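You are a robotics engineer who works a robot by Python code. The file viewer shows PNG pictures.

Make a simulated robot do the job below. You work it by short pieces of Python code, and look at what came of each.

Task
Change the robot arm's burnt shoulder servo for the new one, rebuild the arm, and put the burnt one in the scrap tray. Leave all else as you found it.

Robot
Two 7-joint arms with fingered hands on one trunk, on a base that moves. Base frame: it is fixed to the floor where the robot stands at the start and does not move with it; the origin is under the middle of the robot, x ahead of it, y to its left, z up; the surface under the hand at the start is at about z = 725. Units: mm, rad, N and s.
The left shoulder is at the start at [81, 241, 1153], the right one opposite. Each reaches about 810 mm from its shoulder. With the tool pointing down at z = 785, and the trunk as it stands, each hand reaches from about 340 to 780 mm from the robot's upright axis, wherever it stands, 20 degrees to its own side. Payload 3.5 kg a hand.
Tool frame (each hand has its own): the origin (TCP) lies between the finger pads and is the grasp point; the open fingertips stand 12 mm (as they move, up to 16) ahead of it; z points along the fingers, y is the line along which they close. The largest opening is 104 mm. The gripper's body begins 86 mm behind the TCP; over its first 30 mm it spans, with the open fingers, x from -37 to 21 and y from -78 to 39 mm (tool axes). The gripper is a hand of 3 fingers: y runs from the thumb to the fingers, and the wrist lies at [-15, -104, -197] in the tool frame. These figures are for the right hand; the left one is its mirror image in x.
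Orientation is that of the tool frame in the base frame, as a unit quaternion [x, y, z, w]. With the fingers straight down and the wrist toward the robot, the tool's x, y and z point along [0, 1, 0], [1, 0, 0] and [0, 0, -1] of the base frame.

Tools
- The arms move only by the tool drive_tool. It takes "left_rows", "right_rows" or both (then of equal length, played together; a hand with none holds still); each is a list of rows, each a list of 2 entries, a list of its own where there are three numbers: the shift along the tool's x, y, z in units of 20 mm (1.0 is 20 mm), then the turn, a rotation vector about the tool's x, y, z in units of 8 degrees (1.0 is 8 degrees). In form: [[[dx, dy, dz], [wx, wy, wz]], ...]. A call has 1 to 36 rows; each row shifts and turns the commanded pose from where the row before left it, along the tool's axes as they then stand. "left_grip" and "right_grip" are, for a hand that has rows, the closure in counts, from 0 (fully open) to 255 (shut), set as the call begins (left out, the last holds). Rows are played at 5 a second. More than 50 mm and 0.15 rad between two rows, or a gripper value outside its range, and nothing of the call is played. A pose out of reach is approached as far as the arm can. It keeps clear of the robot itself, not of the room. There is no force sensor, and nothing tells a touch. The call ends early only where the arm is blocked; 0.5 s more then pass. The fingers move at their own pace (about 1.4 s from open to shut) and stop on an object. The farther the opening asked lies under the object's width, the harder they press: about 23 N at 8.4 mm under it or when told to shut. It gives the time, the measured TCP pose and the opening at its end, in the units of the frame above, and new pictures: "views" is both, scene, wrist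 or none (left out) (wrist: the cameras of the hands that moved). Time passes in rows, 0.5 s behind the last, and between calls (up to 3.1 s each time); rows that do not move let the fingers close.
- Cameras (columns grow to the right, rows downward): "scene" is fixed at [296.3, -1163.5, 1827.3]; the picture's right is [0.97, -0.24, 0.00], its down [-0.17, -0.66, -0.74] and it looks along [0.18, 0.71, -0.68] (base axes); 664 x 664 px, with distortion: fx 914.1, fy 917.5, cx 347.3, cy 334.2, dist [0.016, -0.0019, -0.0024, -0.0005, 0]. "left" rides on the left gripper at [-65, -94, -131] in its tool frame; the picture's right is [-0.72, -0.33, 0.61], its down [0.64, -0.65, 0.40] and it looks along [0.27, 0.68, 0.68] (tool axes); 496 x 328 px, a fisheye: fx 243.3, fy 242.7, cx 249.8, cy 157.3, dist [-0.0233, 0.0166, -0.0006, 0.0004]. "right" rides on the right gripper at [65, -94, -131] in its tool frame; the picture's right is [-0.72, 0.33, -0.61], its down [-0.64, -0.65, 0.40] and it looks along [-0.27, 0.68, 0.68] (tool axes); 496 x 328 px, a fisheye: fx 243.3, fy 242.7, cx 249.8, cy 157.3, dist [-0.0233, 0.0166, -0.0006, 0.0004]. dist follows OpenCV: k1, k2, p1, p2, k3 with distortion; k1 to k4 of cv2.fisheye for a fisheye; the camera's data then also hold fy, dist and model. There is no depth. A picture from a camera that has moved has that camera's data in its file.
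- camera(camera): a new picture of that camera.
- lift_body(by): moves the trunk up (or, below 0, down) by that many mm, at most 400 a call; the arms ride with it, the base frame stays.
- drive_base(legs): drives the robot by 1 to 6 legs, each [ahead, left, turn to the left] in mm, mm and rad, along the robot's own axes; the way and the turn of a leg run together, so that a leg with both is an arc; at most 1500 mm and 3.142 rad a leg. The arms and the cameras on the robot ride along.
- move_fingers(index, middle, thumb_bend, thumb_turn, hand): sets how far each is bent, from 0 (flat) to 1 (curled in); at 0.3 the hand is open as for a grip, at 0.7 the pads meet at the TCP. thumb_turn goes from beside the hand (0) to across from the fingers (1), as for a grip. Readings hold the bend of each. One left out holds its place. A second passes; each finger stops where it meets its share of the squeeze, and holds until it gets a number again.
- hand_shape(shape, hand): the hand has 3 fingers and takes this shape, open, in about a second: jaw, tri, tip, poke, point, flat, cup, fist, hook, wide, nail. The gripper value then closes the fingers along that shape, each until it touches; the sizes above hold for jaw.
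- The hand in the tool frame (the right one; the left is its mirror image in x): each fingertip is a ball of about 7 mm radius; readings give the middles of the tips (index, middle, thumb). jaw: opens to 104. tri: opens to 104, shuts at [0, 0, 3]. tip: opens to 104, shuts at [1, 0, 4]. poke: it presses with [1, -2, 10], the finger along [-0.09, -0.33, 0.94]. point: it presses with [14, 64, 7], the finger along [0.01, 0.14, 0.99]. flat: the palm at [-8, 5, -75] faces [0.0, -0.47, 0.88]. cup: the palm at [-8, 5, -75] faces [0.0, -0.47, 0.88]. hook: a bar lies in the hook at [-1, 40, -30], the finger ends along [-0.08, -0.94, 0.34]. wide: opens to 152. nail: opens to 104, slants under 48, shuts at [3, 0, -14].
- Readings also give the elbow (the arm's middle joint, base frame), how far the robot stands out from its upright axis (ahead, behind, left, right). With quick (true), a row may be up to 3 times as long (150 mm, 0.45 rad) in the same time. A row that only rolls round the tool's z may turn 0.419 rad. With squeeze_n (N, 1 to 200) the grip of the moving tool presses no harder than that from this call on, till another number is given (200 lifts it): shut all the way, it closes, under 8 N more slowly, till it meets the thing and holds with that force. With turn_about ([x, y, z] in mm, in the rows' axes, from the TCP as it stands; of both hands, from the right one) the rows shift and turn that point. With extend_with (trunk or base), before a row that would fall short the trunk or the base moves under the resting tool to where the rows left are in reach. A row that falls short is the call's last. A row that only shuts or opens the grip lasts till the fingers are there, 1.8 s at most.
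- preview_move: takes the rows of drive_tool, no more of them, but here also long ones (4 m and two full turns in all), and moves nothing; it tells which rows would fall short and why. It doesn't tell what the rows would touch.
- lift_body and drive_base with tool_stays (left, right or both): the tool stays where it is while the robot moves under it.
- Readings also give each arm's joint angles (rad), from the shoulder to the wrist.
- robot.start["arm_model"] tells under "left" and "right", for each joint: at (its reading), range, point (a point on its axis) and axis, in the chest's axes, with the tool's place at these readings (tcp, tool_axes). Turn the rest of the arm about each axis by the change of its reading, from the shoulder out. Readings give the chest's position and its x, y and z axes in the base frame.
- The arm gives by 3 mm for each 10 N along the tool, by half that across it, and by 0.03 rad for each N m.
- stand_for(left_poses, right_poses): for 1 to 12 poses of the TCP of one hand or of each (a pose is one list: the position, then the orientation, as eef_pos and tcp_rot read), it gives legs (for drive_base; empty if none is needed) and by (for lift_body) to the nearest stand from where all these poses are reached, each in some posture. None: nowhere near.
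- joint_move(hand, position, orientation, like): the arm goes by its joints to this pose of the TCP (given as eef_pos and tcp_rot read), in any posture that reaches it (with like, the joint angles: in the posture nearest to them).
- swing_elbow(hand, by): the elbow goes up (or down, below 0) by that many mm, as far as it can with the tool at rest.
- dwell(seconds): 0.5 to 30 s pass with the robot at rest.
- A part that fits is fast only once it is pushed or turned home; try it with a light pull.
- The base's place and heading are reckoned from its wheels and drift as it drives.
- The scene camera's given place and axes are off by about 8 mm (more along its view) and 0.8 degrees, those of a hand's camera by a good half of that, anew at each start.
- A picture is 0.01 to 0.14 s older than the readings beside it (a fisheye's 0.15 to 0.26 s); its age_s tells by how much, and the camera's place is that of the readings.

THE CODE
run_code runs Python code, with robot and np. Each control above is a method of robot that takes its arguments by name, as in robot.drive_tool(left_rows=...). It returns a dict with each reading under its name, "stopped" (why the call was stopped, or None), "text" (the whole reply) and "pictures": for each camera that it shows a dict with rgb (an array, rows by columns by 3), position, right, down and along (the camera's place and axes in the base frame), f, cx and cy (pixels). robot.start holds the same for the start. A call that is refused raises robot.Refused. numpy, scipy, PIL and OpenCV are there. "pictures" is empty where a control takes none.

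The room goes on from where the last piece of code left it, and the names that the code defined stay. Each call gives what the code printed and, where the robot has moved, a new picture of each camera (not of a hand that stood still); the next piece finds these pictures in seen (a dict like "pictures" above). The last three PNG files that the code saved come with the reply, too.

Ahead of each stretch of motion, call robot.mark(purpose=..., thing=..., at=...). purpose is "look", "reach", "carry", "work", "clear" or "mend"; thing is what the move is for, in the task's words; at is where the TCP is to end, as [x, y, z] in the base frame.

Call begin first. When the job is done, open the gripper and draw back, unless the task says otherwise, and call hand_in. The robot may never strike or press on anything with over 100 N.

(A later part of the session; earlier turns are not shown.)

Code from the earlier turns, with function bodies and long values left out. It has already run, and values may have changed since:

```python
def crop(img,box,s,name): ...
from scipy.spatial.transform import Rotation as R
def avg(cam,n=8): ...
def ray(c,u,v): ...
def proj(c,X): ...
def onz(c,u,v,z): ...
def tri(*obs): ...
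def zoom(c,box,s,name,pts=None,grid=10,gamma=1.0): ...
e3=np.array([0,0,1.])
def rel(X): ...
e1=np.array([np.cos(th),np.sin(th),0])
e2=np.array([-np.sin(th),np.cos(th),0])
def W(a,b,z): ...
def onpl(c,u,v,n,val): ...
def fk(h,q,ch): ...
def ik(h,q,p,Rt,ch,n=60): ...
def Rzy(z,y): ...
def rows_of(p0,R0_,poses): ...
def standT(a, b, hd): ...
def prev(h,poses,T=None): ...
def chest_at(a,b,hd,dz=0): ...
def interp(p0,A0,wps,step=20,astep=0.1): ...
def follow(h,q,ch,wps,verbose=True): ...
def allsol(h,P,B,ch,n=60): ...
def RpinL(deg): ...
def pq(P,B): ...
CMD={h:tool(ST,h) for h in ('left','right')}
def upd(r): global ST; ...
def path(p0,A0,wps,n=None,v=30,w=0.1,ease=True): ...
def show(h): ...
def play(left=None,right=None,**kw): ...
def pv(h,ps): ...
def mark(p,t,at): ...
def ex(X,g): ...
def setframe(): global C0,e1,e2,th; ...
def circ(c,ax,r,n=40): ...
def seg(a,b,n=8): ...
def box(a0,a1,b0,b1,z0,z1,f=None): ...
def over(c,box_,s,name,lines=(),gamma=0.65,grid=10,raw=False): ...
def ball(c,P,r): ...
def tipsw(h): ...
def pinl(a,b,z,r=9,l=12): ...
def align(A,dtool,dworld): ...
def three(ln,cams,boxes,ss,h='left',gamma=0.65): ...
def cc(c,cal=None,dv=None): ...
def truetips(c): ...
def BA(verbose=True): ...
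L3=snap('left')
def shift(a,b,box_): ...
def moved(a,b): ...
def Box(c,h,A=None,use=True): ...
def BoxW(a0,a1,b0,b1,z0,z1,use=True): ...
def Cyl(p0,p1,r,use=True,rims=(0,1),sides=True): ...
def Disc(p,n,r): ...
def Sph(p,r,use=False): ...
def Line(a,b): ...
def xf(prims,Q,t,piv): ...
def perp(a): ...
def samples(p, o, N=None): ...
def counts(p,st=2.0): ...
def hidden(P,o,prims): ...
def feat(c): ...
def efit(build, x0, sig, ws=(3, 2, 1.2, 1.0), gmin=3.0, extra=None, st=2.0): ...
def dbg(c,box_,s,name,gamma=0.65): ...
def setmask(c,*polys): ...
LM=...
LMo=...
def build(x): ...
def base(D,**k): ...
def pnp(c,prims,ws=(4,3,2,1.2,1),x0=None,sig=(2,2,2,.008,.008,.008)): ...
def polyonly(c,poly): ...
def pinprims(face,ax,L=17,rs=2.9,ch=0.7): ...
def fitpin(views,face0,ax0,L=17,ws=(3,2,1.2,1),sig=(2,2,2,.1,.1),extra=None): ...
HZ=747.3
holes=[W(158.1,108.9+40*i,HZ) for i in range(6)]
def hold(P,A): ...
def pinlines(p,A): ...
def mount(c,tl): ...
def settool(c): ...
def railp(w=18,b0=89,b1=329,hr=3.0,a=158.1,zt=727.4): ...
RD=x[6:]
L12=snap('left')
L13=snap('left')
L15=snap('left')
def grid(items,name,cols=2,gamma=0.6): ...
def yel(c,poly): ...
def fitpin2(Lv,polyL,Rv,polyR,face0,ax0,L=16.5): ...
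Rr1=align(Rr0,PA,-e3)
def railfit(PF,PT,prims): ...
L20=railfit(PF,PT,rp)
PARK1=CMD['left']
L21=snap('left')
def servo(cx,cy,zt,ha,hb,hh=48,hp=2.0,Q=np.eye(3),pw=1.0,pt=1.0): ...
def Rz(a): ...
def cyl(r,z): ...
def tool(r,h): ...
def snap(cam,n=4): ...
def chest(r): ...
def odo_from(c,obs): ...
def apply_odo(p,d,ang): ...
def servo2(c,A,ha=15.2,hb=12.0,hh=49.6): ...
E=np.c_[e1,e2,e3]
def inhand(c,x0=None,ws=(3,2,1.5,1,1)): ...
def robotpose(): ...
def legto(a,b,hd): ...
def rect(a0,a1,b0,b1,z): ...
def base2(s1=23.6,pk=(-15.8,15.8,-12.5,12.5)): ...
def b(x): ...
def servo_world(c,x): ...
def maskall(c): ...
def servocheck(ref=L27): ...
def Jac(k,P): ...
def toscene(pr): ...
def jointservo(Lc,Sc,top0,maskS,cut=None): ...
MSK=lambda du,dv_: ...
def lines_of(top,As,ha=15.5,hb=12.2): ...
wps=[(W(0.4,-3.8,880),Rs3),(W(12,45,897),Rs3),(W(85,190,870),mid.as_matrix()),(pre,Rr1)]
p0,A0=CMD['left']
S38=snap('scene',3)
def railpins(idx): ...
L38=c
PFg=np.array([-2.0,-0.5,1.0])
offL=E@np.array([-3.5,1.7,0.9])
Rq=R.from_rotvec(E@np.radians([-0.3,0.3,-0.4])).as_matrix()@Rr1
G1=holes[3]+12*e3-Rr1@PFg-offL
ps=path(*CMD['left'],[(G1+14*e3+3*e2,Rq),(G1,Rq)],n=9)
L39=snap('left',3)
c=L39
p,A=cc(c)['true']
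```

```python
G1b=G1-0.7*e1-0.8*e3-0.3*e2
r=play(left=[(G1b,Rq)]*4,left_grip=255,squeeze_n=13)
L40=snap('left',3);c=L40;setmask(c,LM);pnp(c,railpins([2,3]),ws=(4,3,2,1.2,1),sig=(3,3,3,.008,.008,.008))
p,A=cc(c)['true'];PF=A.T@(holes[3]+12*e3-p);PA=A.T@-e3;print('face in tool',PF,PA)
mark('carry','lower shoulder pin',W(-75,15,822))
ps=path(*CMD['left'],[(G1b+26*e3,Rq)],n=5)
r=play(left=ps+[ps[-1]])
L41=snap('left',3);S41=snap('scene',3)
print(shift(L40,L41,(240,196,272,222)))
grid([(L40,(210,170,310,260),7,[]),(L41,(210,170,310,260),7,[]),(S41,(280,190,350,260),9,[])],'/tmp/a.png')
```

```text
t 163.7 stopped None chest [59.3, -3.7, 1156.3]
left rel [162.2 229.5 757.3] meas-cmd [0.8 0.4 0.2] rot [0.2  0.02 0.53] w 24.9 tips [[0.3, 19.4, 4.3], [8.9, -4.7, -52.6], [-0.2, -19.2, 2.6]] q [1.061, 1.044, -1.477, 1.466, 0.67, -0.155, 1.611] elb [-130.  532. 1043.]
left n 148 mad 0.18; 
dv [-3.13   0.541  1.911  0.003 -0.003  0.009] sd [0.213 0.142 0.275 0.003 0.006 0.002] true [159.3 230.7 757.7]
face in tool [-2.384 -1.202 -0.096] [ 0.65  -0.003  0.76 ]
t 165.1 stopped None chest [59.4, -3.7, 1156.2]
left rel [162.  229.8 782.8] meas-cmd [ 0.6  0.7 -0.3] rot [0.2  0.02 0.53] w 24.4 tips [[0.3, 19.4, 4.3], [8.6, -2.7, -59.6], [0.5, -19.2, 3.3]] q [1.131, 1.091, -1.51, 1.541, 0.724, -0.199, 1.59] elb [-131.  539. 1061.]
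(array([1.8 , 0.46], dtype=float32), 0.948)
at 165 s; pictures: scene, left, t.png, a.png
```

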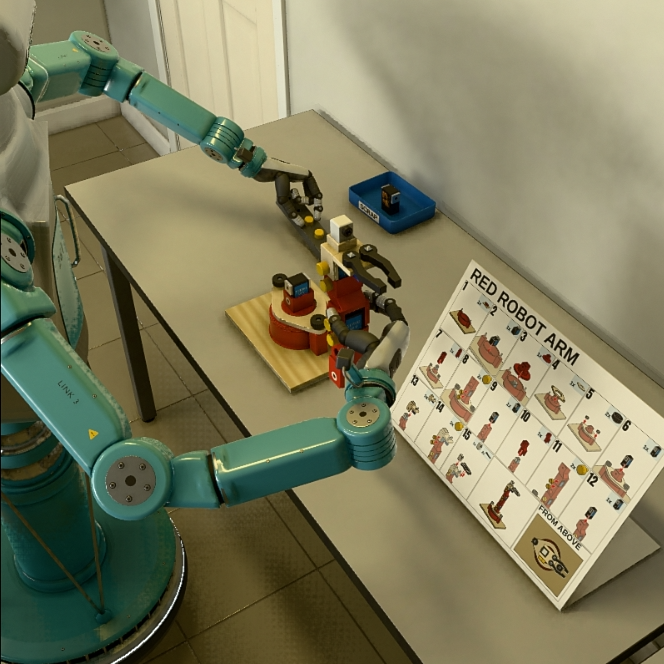

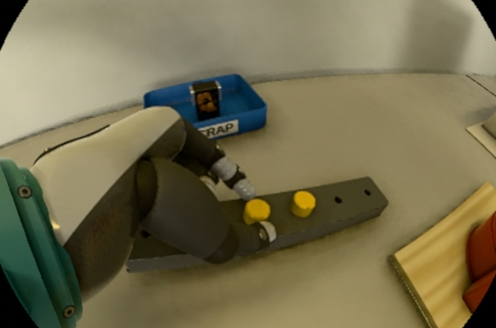

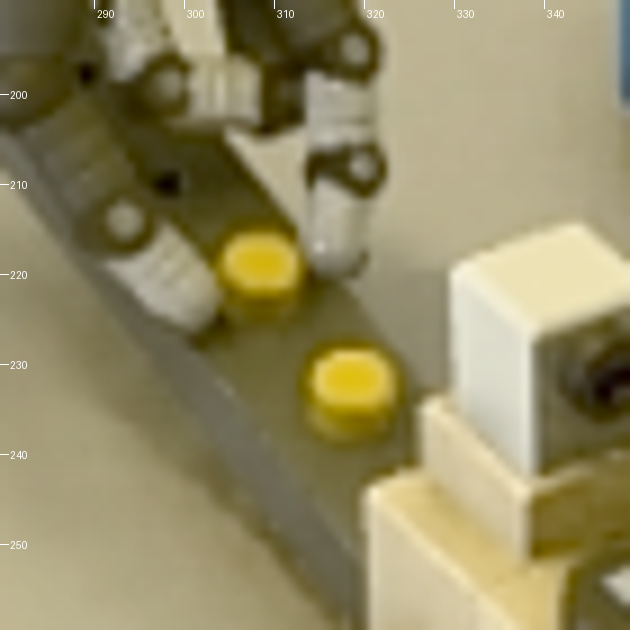

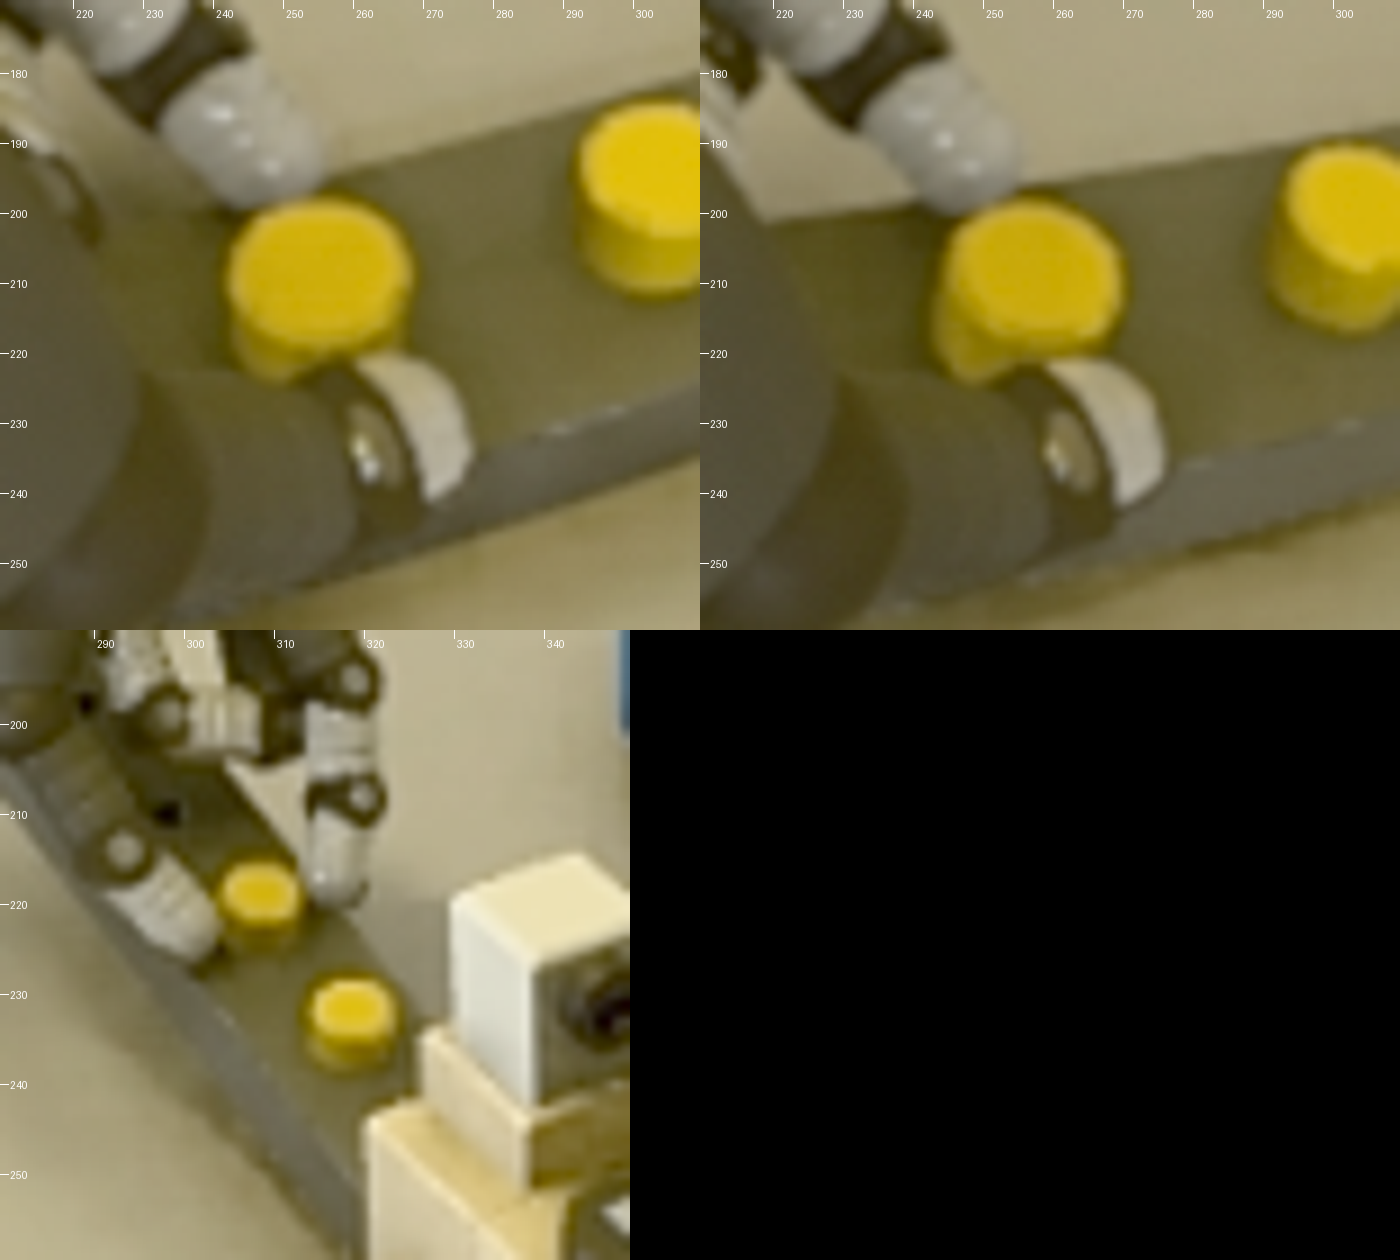

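```python
L42=snap('left',4);S42=snap('scene',4)
c=dict(L42);setmask(c,LM,[(235,160),(262,195),(240,200)],[(250,220),(280,220),(280,245),(250,250)])
k=cc(c,dv=L40['dv'])
piv=W(158.1,89.4,727.4)
def b(x): return [(c,k,xf(railpins([2,3]),R.from_rotvec(E@x[3:]).as_matrix(),E@x[:3],piv))]
x,sd=efit(b,[0,0,0,np.radians(9.5),0,0],[3,3,1,.05,.05,.05],ws=(5,4,3,2,1.2,1));print(x[:3],np.degrees(x[3:]),sd)
dbg(c,(110,150,410,300),4,'/tmp/b.png')
grid([(S42,(265,180,355,270),8,[]),(S38,(265,180,355,270),8,[])],'/tmp/a.png')
print([rel(t) for t in truetips(L40)],[rel(t) for t in truetips(L39)])
```

```text
left n 143 mad 0.19; 
[-0.663  4.769  1.636] [ 8.988  0.432 -0.78 ] [0.283 0.21  0.257 0.002 0.009 0.002]
[array([178.7, 228.2, 754.3]), array([154.2, 271.6, 791.8]), array([140.1, 228.7, 755.8])] [array([181.5, 229.7, 756.7]), array([155.4, 269.6, 787.9]), array([136.5, 229.6, 757. ])]
at 165 s; pictures: b.png, t.png, a.png
```

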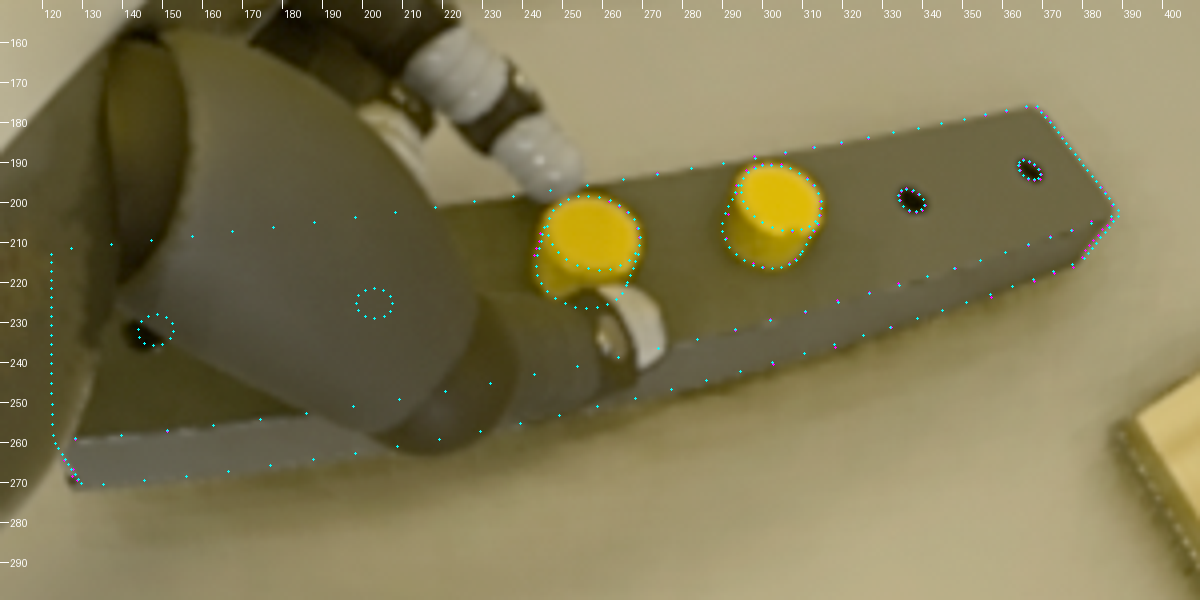

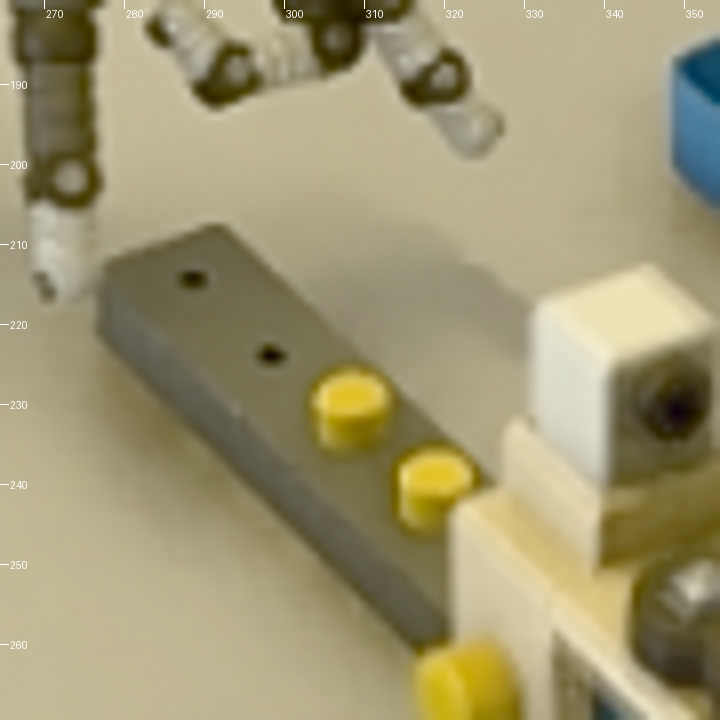

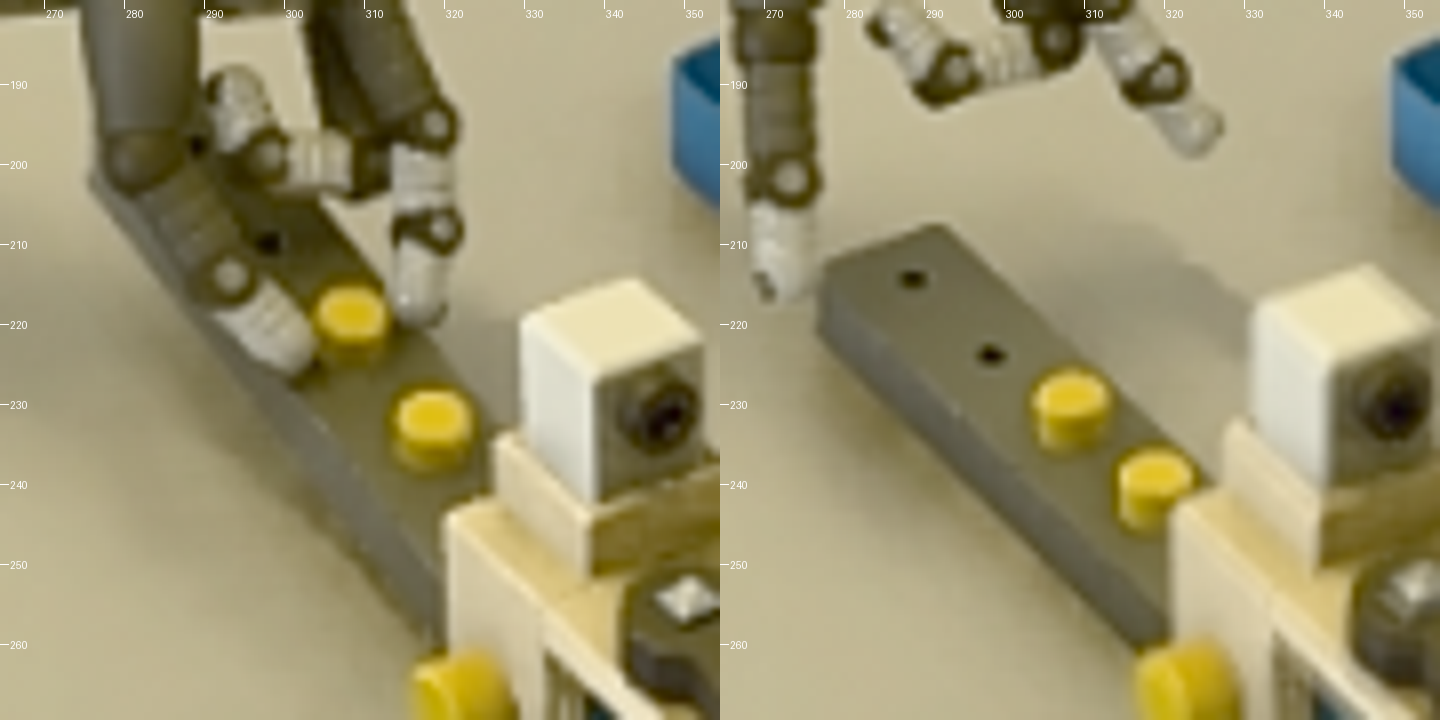

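```python
mark('mend','pin rail',G1b)
ps=path(*CMD['left'],[(G1b,Rq)],n=7)
r=play(left=ps+[ps[-1]])
r=play(left=[(G1b,Rq)]*2+[(G1b+1.5*e3,Rq),(G1b+2.8*e3,Rq),(G1b+2.8*e3,Rq)],left_grip=170)
L43=snap('left',3);S43=snap('scene',3)
c=L43;setmask(c,LMo);pnp(c,railpins([2,3]),ws=(4,3,2,1.2,1),sig=(3,3,3,.008,.008,.008))
p,A=cc(c)['true'];print('face in tool',A.T@(holes[3]+12*e3-p),A.T@-e3,[rel(t) for t in truetips(c)])
print(shift(S38,S43,(300,232,325,262)))
grid([(L43,(210,170,310,260),7,[]),(L39,(210,170,310,260),7,[]),(S43,(265,180,355,270),7,[]),(S38,(265,180,355,270),7,[])],'/tmp/a.png')
```

```text
t 166.8 stopped None chest [59.2, -3.7, 1156.3]
left rel [162.5 230.6 757.4] meas-cmd [1.1 1.5 0.3] rot [ 0.01 -0.03  0.3 ] w 24.4 tips [[0.3, 19.4, 4.3], [8.6, -2.7, -59.6], [0.5, -19.2, 3.3]] q [1.063, 1.044, -1.477, 1.464, 0.688, -0.154, 1.593] elb [-132.  532. 1044.]
t 168.7 stopped None chest [59.2, -3.7, 1156.3]
left rel [162.  231.4 759.9] meas-cmd [0.6 2.3 0. ] rot [0.13 0.05 0.34] w 35.8 tips [[0.1, 24.3, 3.4], [9.1, -4.4, -46.6], [-0.2, -25.7, 2.8]] q [1.063, 1.051, -1.473, 1.475, 0.686, -0.161, 1.593] elb [-133.  531. 1048.]
left n 174 mad 0.20; 
dv [-1.798  0.01   2.147  0.005 -0.008  0.022] sd [0.197 0.114 0.237 0.003 0.006 0.002] true [159.2 230.3 760.5]
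face in tool [-0.261 -1.122  1.839] [ 0.651 -0.01   0.759] [array([183.5, 228.7, 758.1]), array([153.8, 267.5, 790. ]), array([133.5, 227.8, 758.3])]
(array([-0.55, -0.09], dtype=float32), 0.925)
at 169 s; pictures: scene, left, t.png, a.png
```

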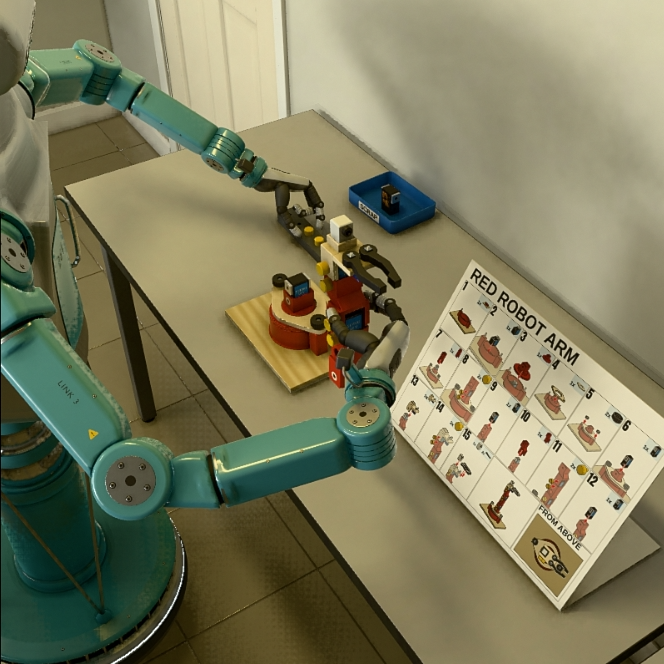

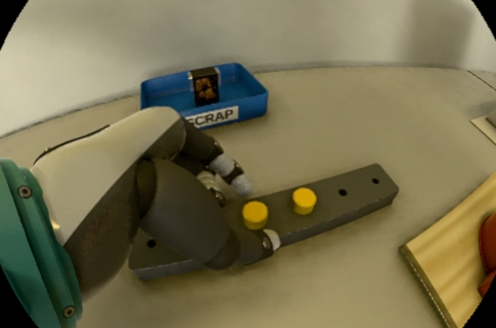

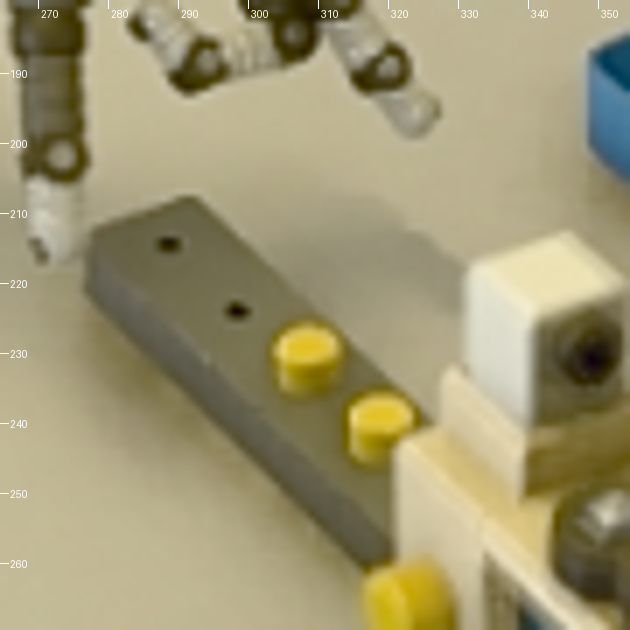

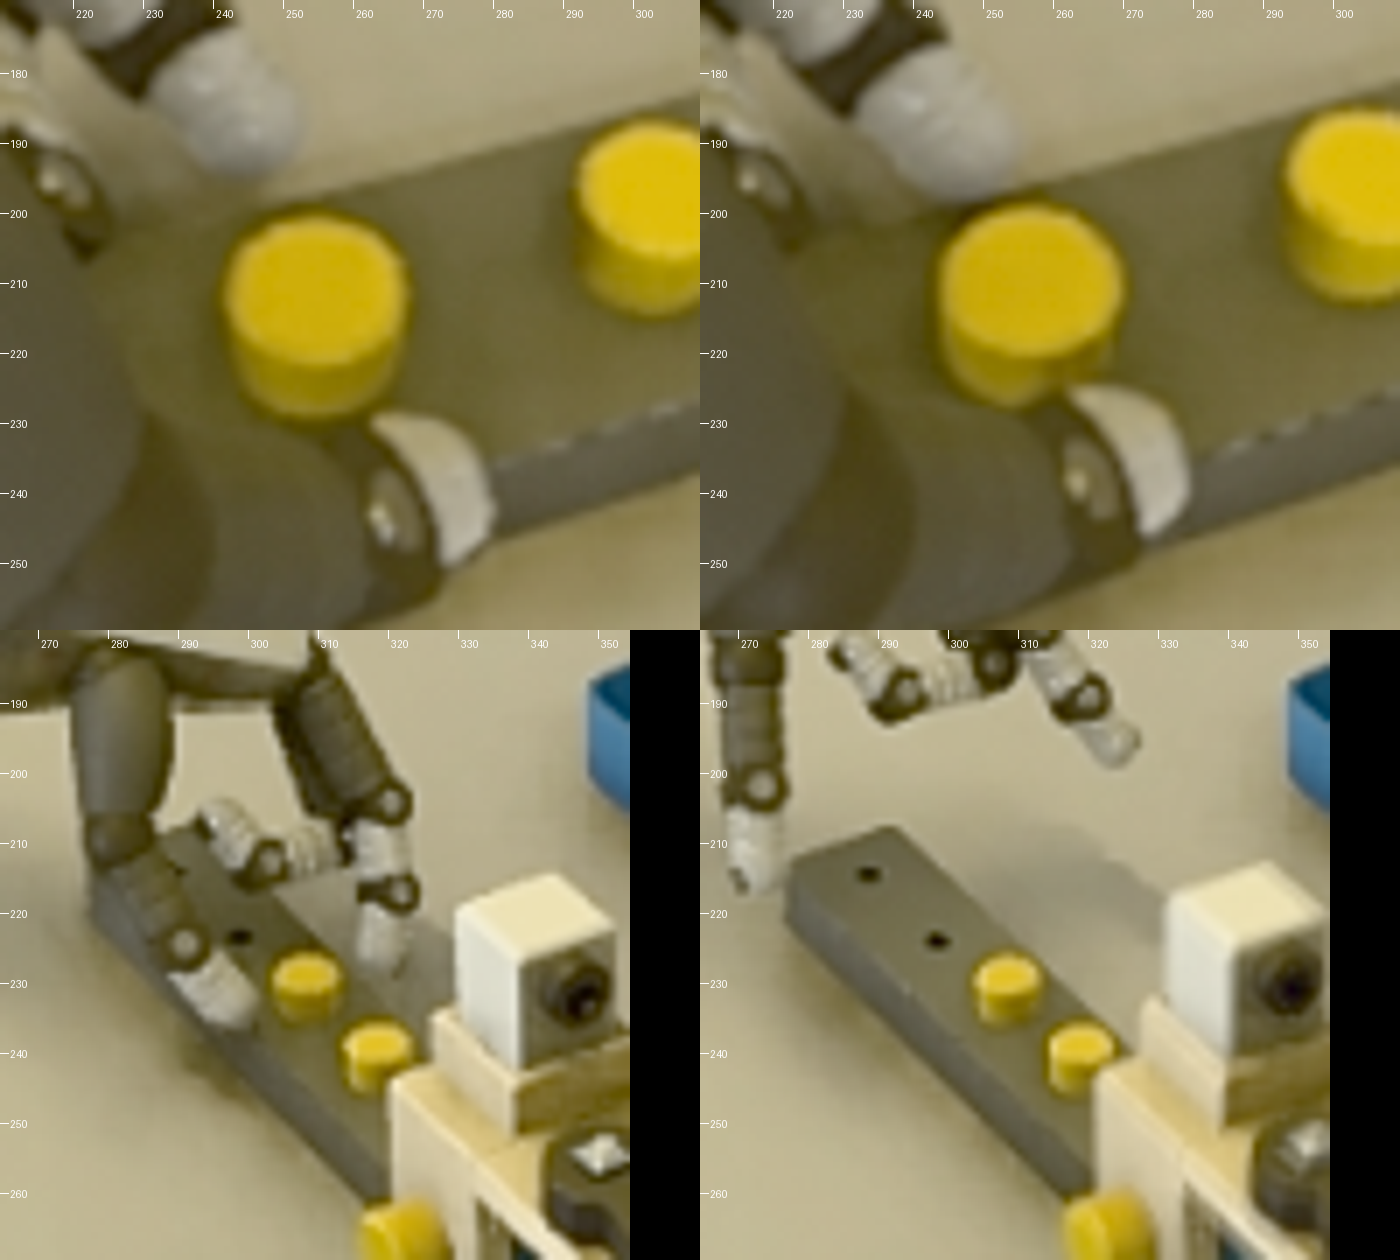

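```python
G1c=CMD['left'][0]+1.0*e2-0.6*e1-0.5*e3
mark('reach','lower shoulder pin',G1c)
r=play(left=[(G1c,Rq)]*5,left_grip=255,squeeze_n=13)
L44=snap('left',3);c=L44;setmask(c,LM);pnp(c,railpins([2,3]),ws=(4,3,2,1.2,1),sig=(3,3,3,.008,.008,.008))
p,A=cc(c)['true'];PF=A.T@(holes[3]+12*e3-p);PA=A.T@-e3;print('face in tool',PF,PA,[rel(t) for t in truetips(c)])
grid([(L44,(210,170,310,260),7,[]),(L12,(210,170,310,260),7,[])],'/tmp/a.png')
```

```text
t 170.2 stopped None chest [59.3, -3.7, 1156.3]
left rel [162.2 231.  759.6] meas-cmd [1.4 0.9 0.2] rot [0.13 0.05 0.34] w 13.8 tips [[0.2, 12.6, 3.5], [9.0, -3.2, -49.3], [-0.4, -14.8, 2.5]] q [1.058, 1.052, -1.468, 1.478, 0.682, -0.161, 1.595] elb [-133.  531. 1048.]
left n 151 mad 0.18; 
dv [-2.618  1.117  0.131  0.    -0.003  0.016] sd [0.189 0.139 0.252 0.003 0.006 0.002] true [158.5 231.3 760.4]
face in tool [-1.108 -0.422  2.455] [ 0.653 -0.003  0.757] [array([171.1, 229.4, 757.7]), array([154.6, 270.3, 791.9]), array([143.7, 229.2, 758.8])]
at 170 s; pictures: scene, left, t.png, a.png
```

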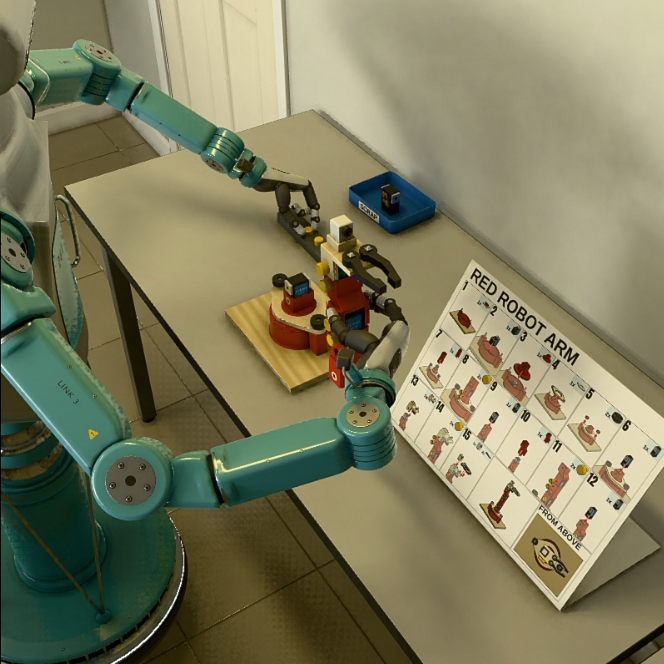

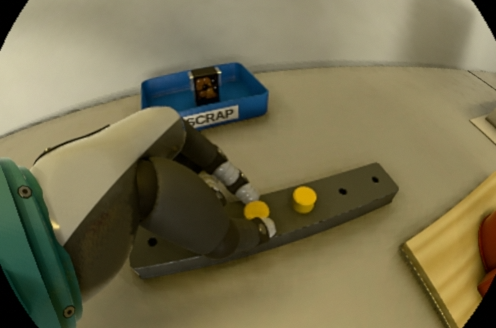

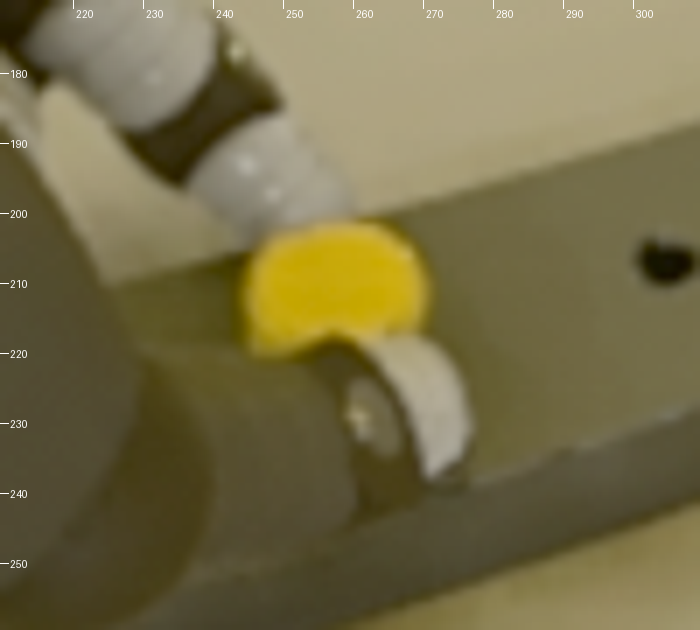

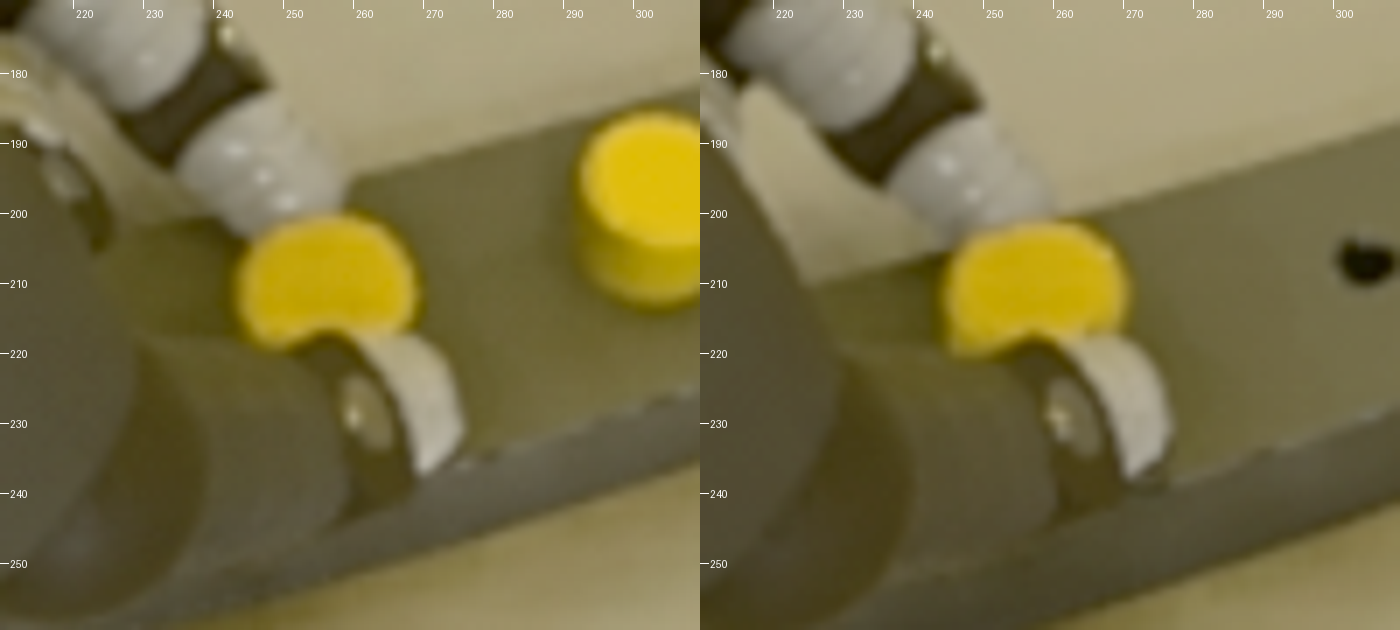

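```python
mark('carry','lower shoulder pin',W(-75,15,822))
ps=path(*CMD['left'],[(G1c+9*e3,Rq)],n=3)
r=play(left=ps+[ps[-1]])
L45=snap('left',3);S45=snap('scene',3)
print(shift(L44,L45,(240,196,272,218)),shift(S43,S45,(312,234,325,247)))
grid([(L44,(210,170,330,260),6,[]),(L45,(210,170,330,260),6,[]),(S45,(280,190,350,260),9,[])],'/tmp/a.png')
```

```text
t 171.6 stopped None chest [59.3, -3.7, 1156.3]
left rel [161.2 231.  768.7] meas-cmd [0.4 1.  0.3] rot [ 0.04 -0.01  0.37] w 12.4 tips [[-1.6, 12.1, 3.9], [8.0, -2.8, -58.4], [-0.4, -14.8, 2.5]] q [1.082, 1.068, -1.48, 1.503, 0.702, -0.176, 1.59] elb [-134.  531. 1047.]
(array([0.06, 0.43], dtype=float32), 0.877) (array([-0.14,  0.09], dtype=float32), 0.981)
at 172 s; pictures: scene, left, t.png, a.png
```

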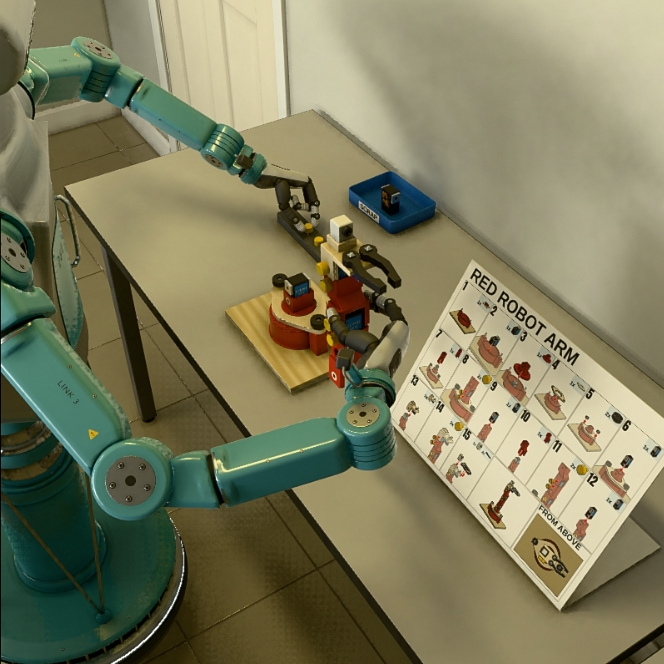

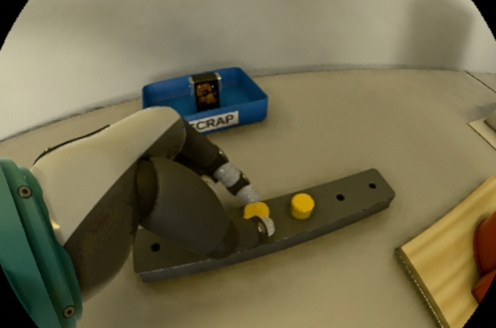

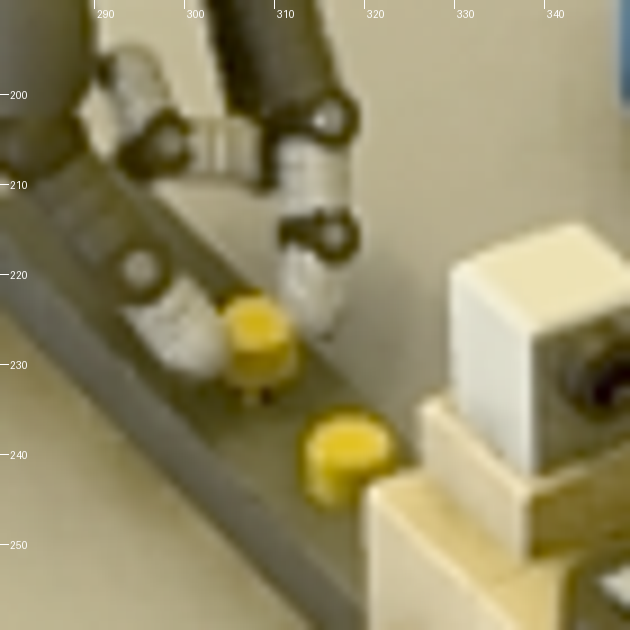

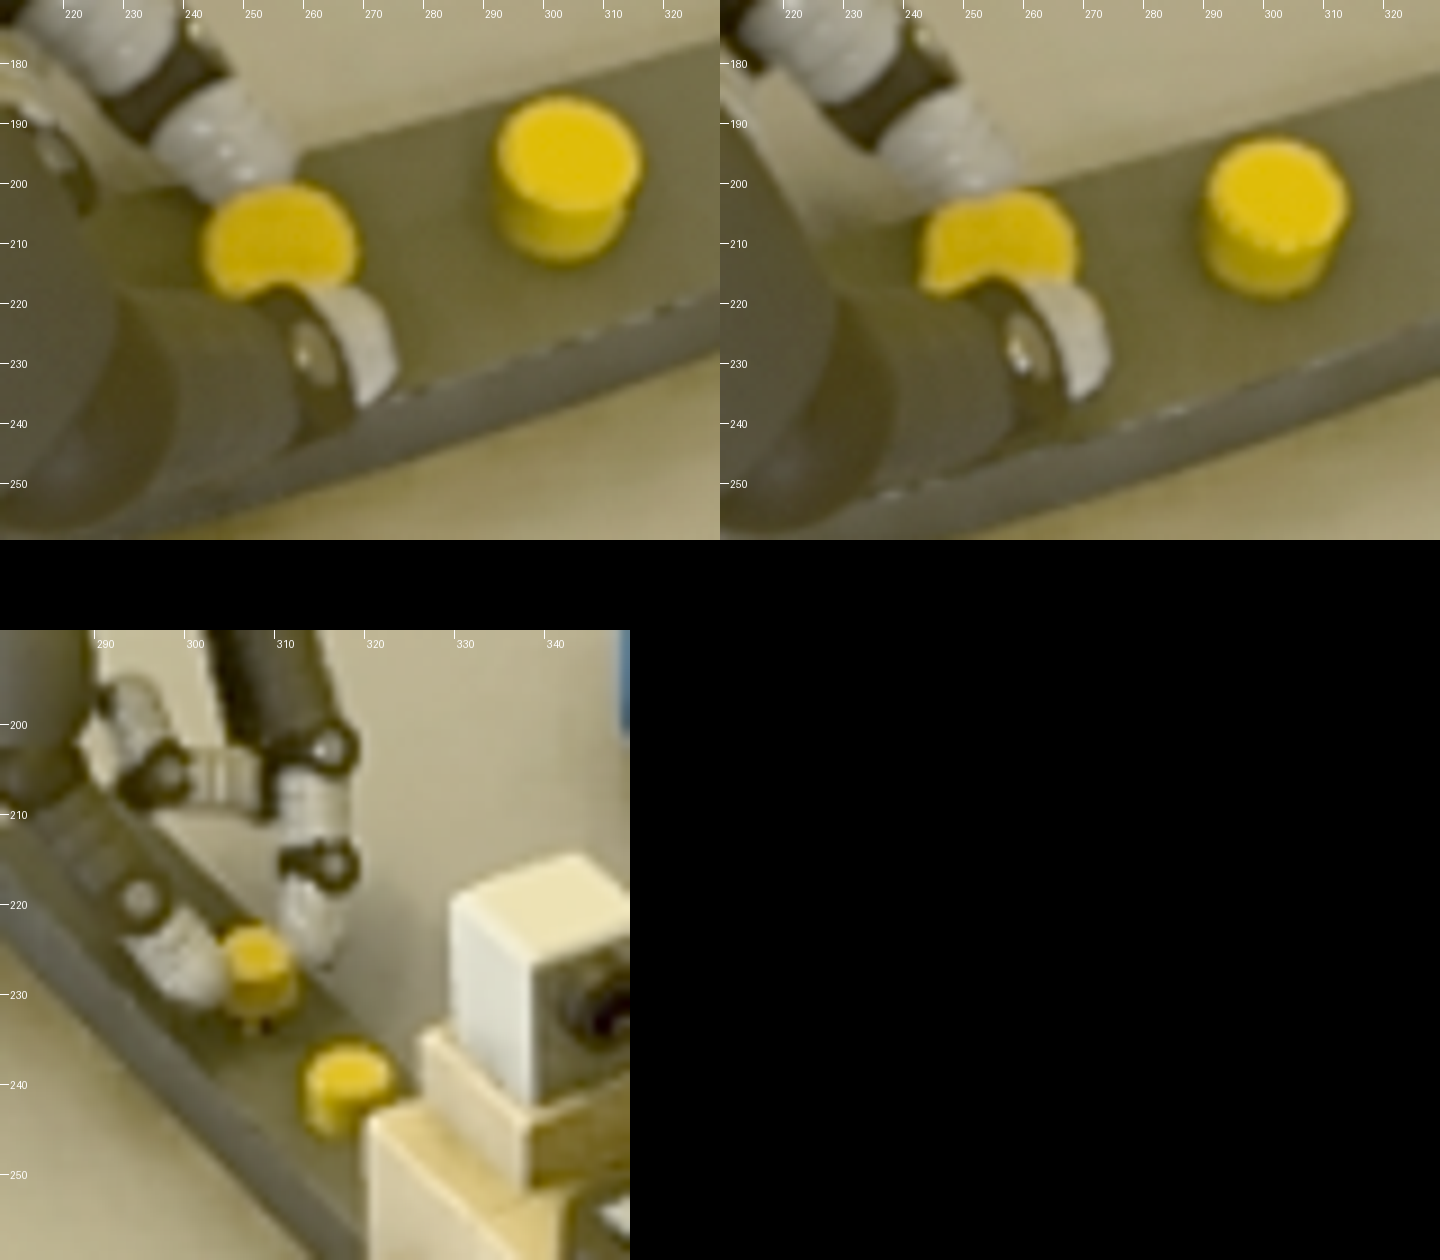

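```python
mark('mend','lower shoulder pin',G1c-1.9*e3)
ps=path(*CMD['left'],[(G1c,Rq)],n=3)
r=play(left=ps)
G1d=G1c-1.9*e3-0.3*e1
r=play(left=[(G1c,Rq),(G1c-0.9*e3,Rq),(G1d,Rq)],left_grip=198)
r=play(left=[(G1d,Rq)]*4,left_grip=255,squeeze_n=11)
L46=snap('left',3);c=L46;setmask(c,LM);pnp(c,railpins([2,3]),ws=(4,3,2,1.2,1),sig=(3,3,3,.008,.008,.008))
p,A=cc(c)['true'];PF=A.T@(holes[3]+12*e3-p);PA=A.T@-e3;print('face in tool',PF,PA,[rel(t) for t in truetips(c)])
grid([(L46,(210,170,310,260),7,[]),(L20,(210,170,310,260),7,[])],'/tmp/a.png')
```

```text
t 172.6 stopped None chest [59.2, -3.7, 1156.3]
left rel [161.6 230.7 759.2] meas-cmd [ 0.8  0.6 -0.2] rot [0.07 0.14 0.31] w 12.4 tips [[-1.6, 12.1, 3.9], [8.0, -2.8, -58.4], [-0.4, -14.8, 2.5]] q [1.056, 1.052, -1.466, 1.477, 0.688, -0.161, 1.59] elb [-132.  529. 1047.]
t 174.5 stopped None chest [59.2, -3.7, 1156.3]
left rel [160.  231.7 758.3] meas-cmd [-0.5  1.7  0.8] rot [-0.14 -0.01  0.29] w 23.4 tips [[-0.1, 20.0, 4.4], [9.1, -3.9, -47.8], [0.9, -19.3, 2.7]] q [1.047, 1.051, -1.459, 1.475, 0.681, -0.159, 1.592] elb [-133.  533. 1043.]
t 176.2 stopped None chest [59.1, -3.7, 1156.3]
left rel [159.7 232.3 758.2] meas-cmd [-0.8  2.2  0.7] rot [0.07 0.14 0.31] w 18.7 tips [[-1.0, 14.7, 2.4], [9.1, -3.8, -54.8], [-1.0, -13.9, 1.9]] q [1.051, 1.052, -1.463, 1.475, 0.684, -0.159, 1.59] elb [-133.  532. 1044.]
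left n 145 mad 0.18; 
dv [-3.847 -1.409  2.755  0.001 -0.004  0.025] sd [0.209 0.177 0.295 0.003 0.006 0.002] true [156.5 231.4 758.9]
face in tool [-2.199  1.558  1.337] [ 0.652 -0.005  0.758] [array([171.2, 229.4, 757.8]), array([151.6, 274. , 794.4]), array([142.6, 229.1, 758. ])]
at 176 s; pictures: scene, left, t.png, a.png
```

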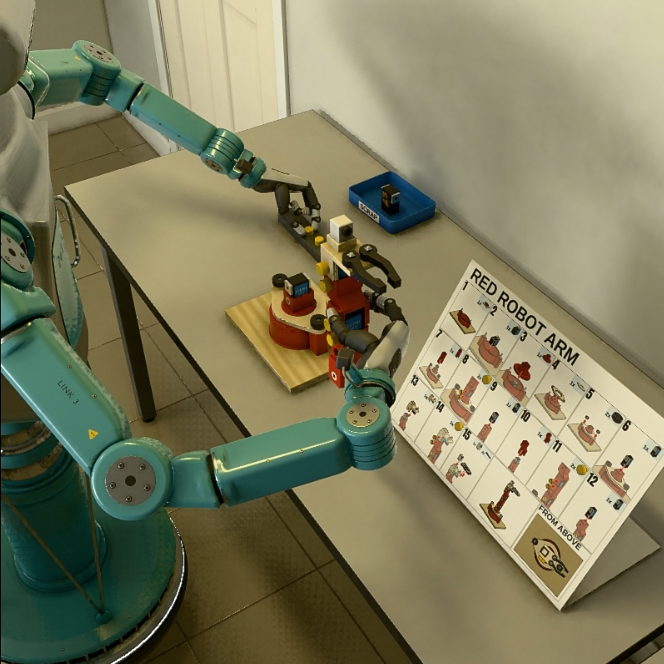

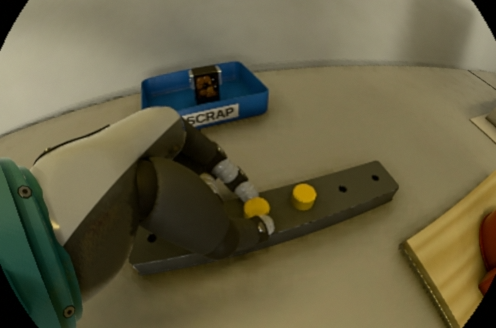

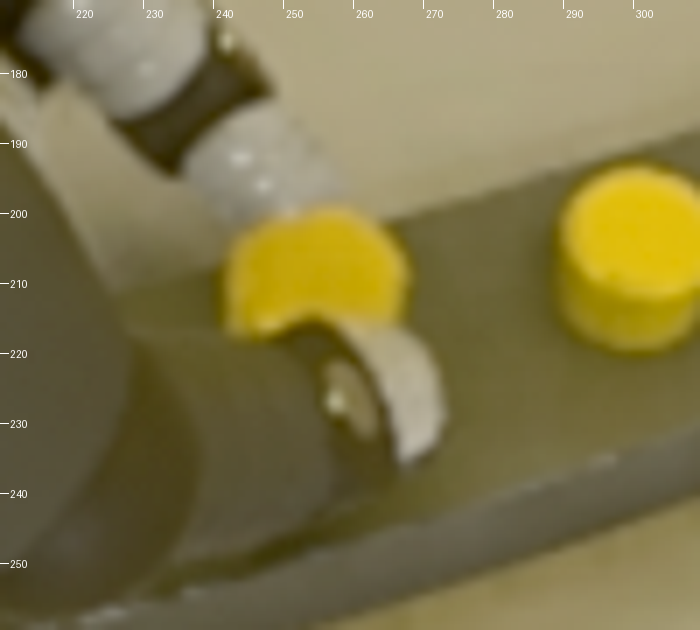

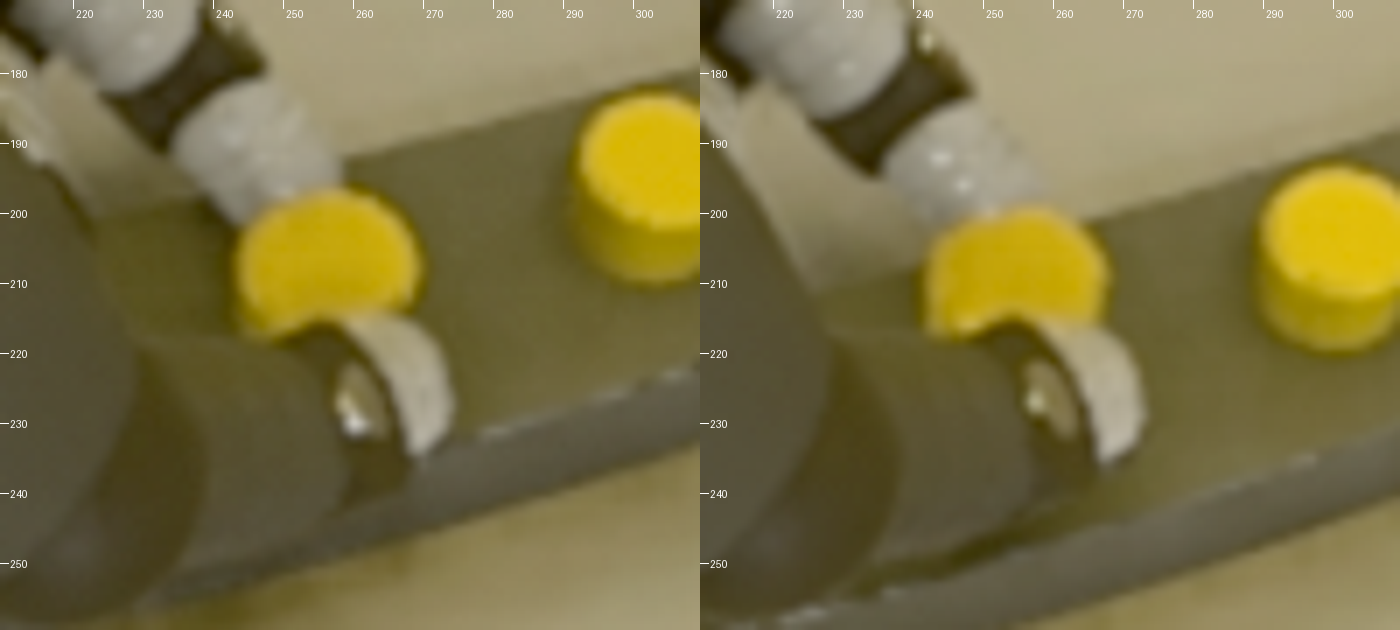

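```python
mark('carry','lower shoulder pin',W(-75,15,822))
ps=path(*CMD['left'],[(G1d+10*e3,Rq)],n=3)
r=play(left=ps+[ps[-1]])
L47=snap('left',3);S47=snap('scene',3)
print(shift(L46,L47,(240,194,272,214)),shift(S43,S47,(312,234,325,247)))
grid([(L46,(210,170,330,260),6,[]),(L47,(210,170,330,260),6,[]),(S47,(280,190,350,260),9,[])],'/tmp/a.png')
```

```text
t 177.3 stopped None chest [59.2, -3.7, 1156.3]
left rel [161.4 229.9 767.9] meas-cmd [ 0.9 -0.2  0.4] rot [0.02 0.02 0.45] w 14.7 tips [[-0.2, 14.4, 3.6], [9.1, -2.4, -56.8], [0.6, -13.6, 3.2]] q [1.077, 1.068, -1.475, 1.501, 0.703, -0.176, 1.585] elb [-134.  536. 1047.]
(array([0.84, 1.92], dtype=float32), 0.937) (array([ 0.2 , -0.06], dtype=float32), 0.97)
at 177 s; pictures: scene, left, t.png, a.png
```

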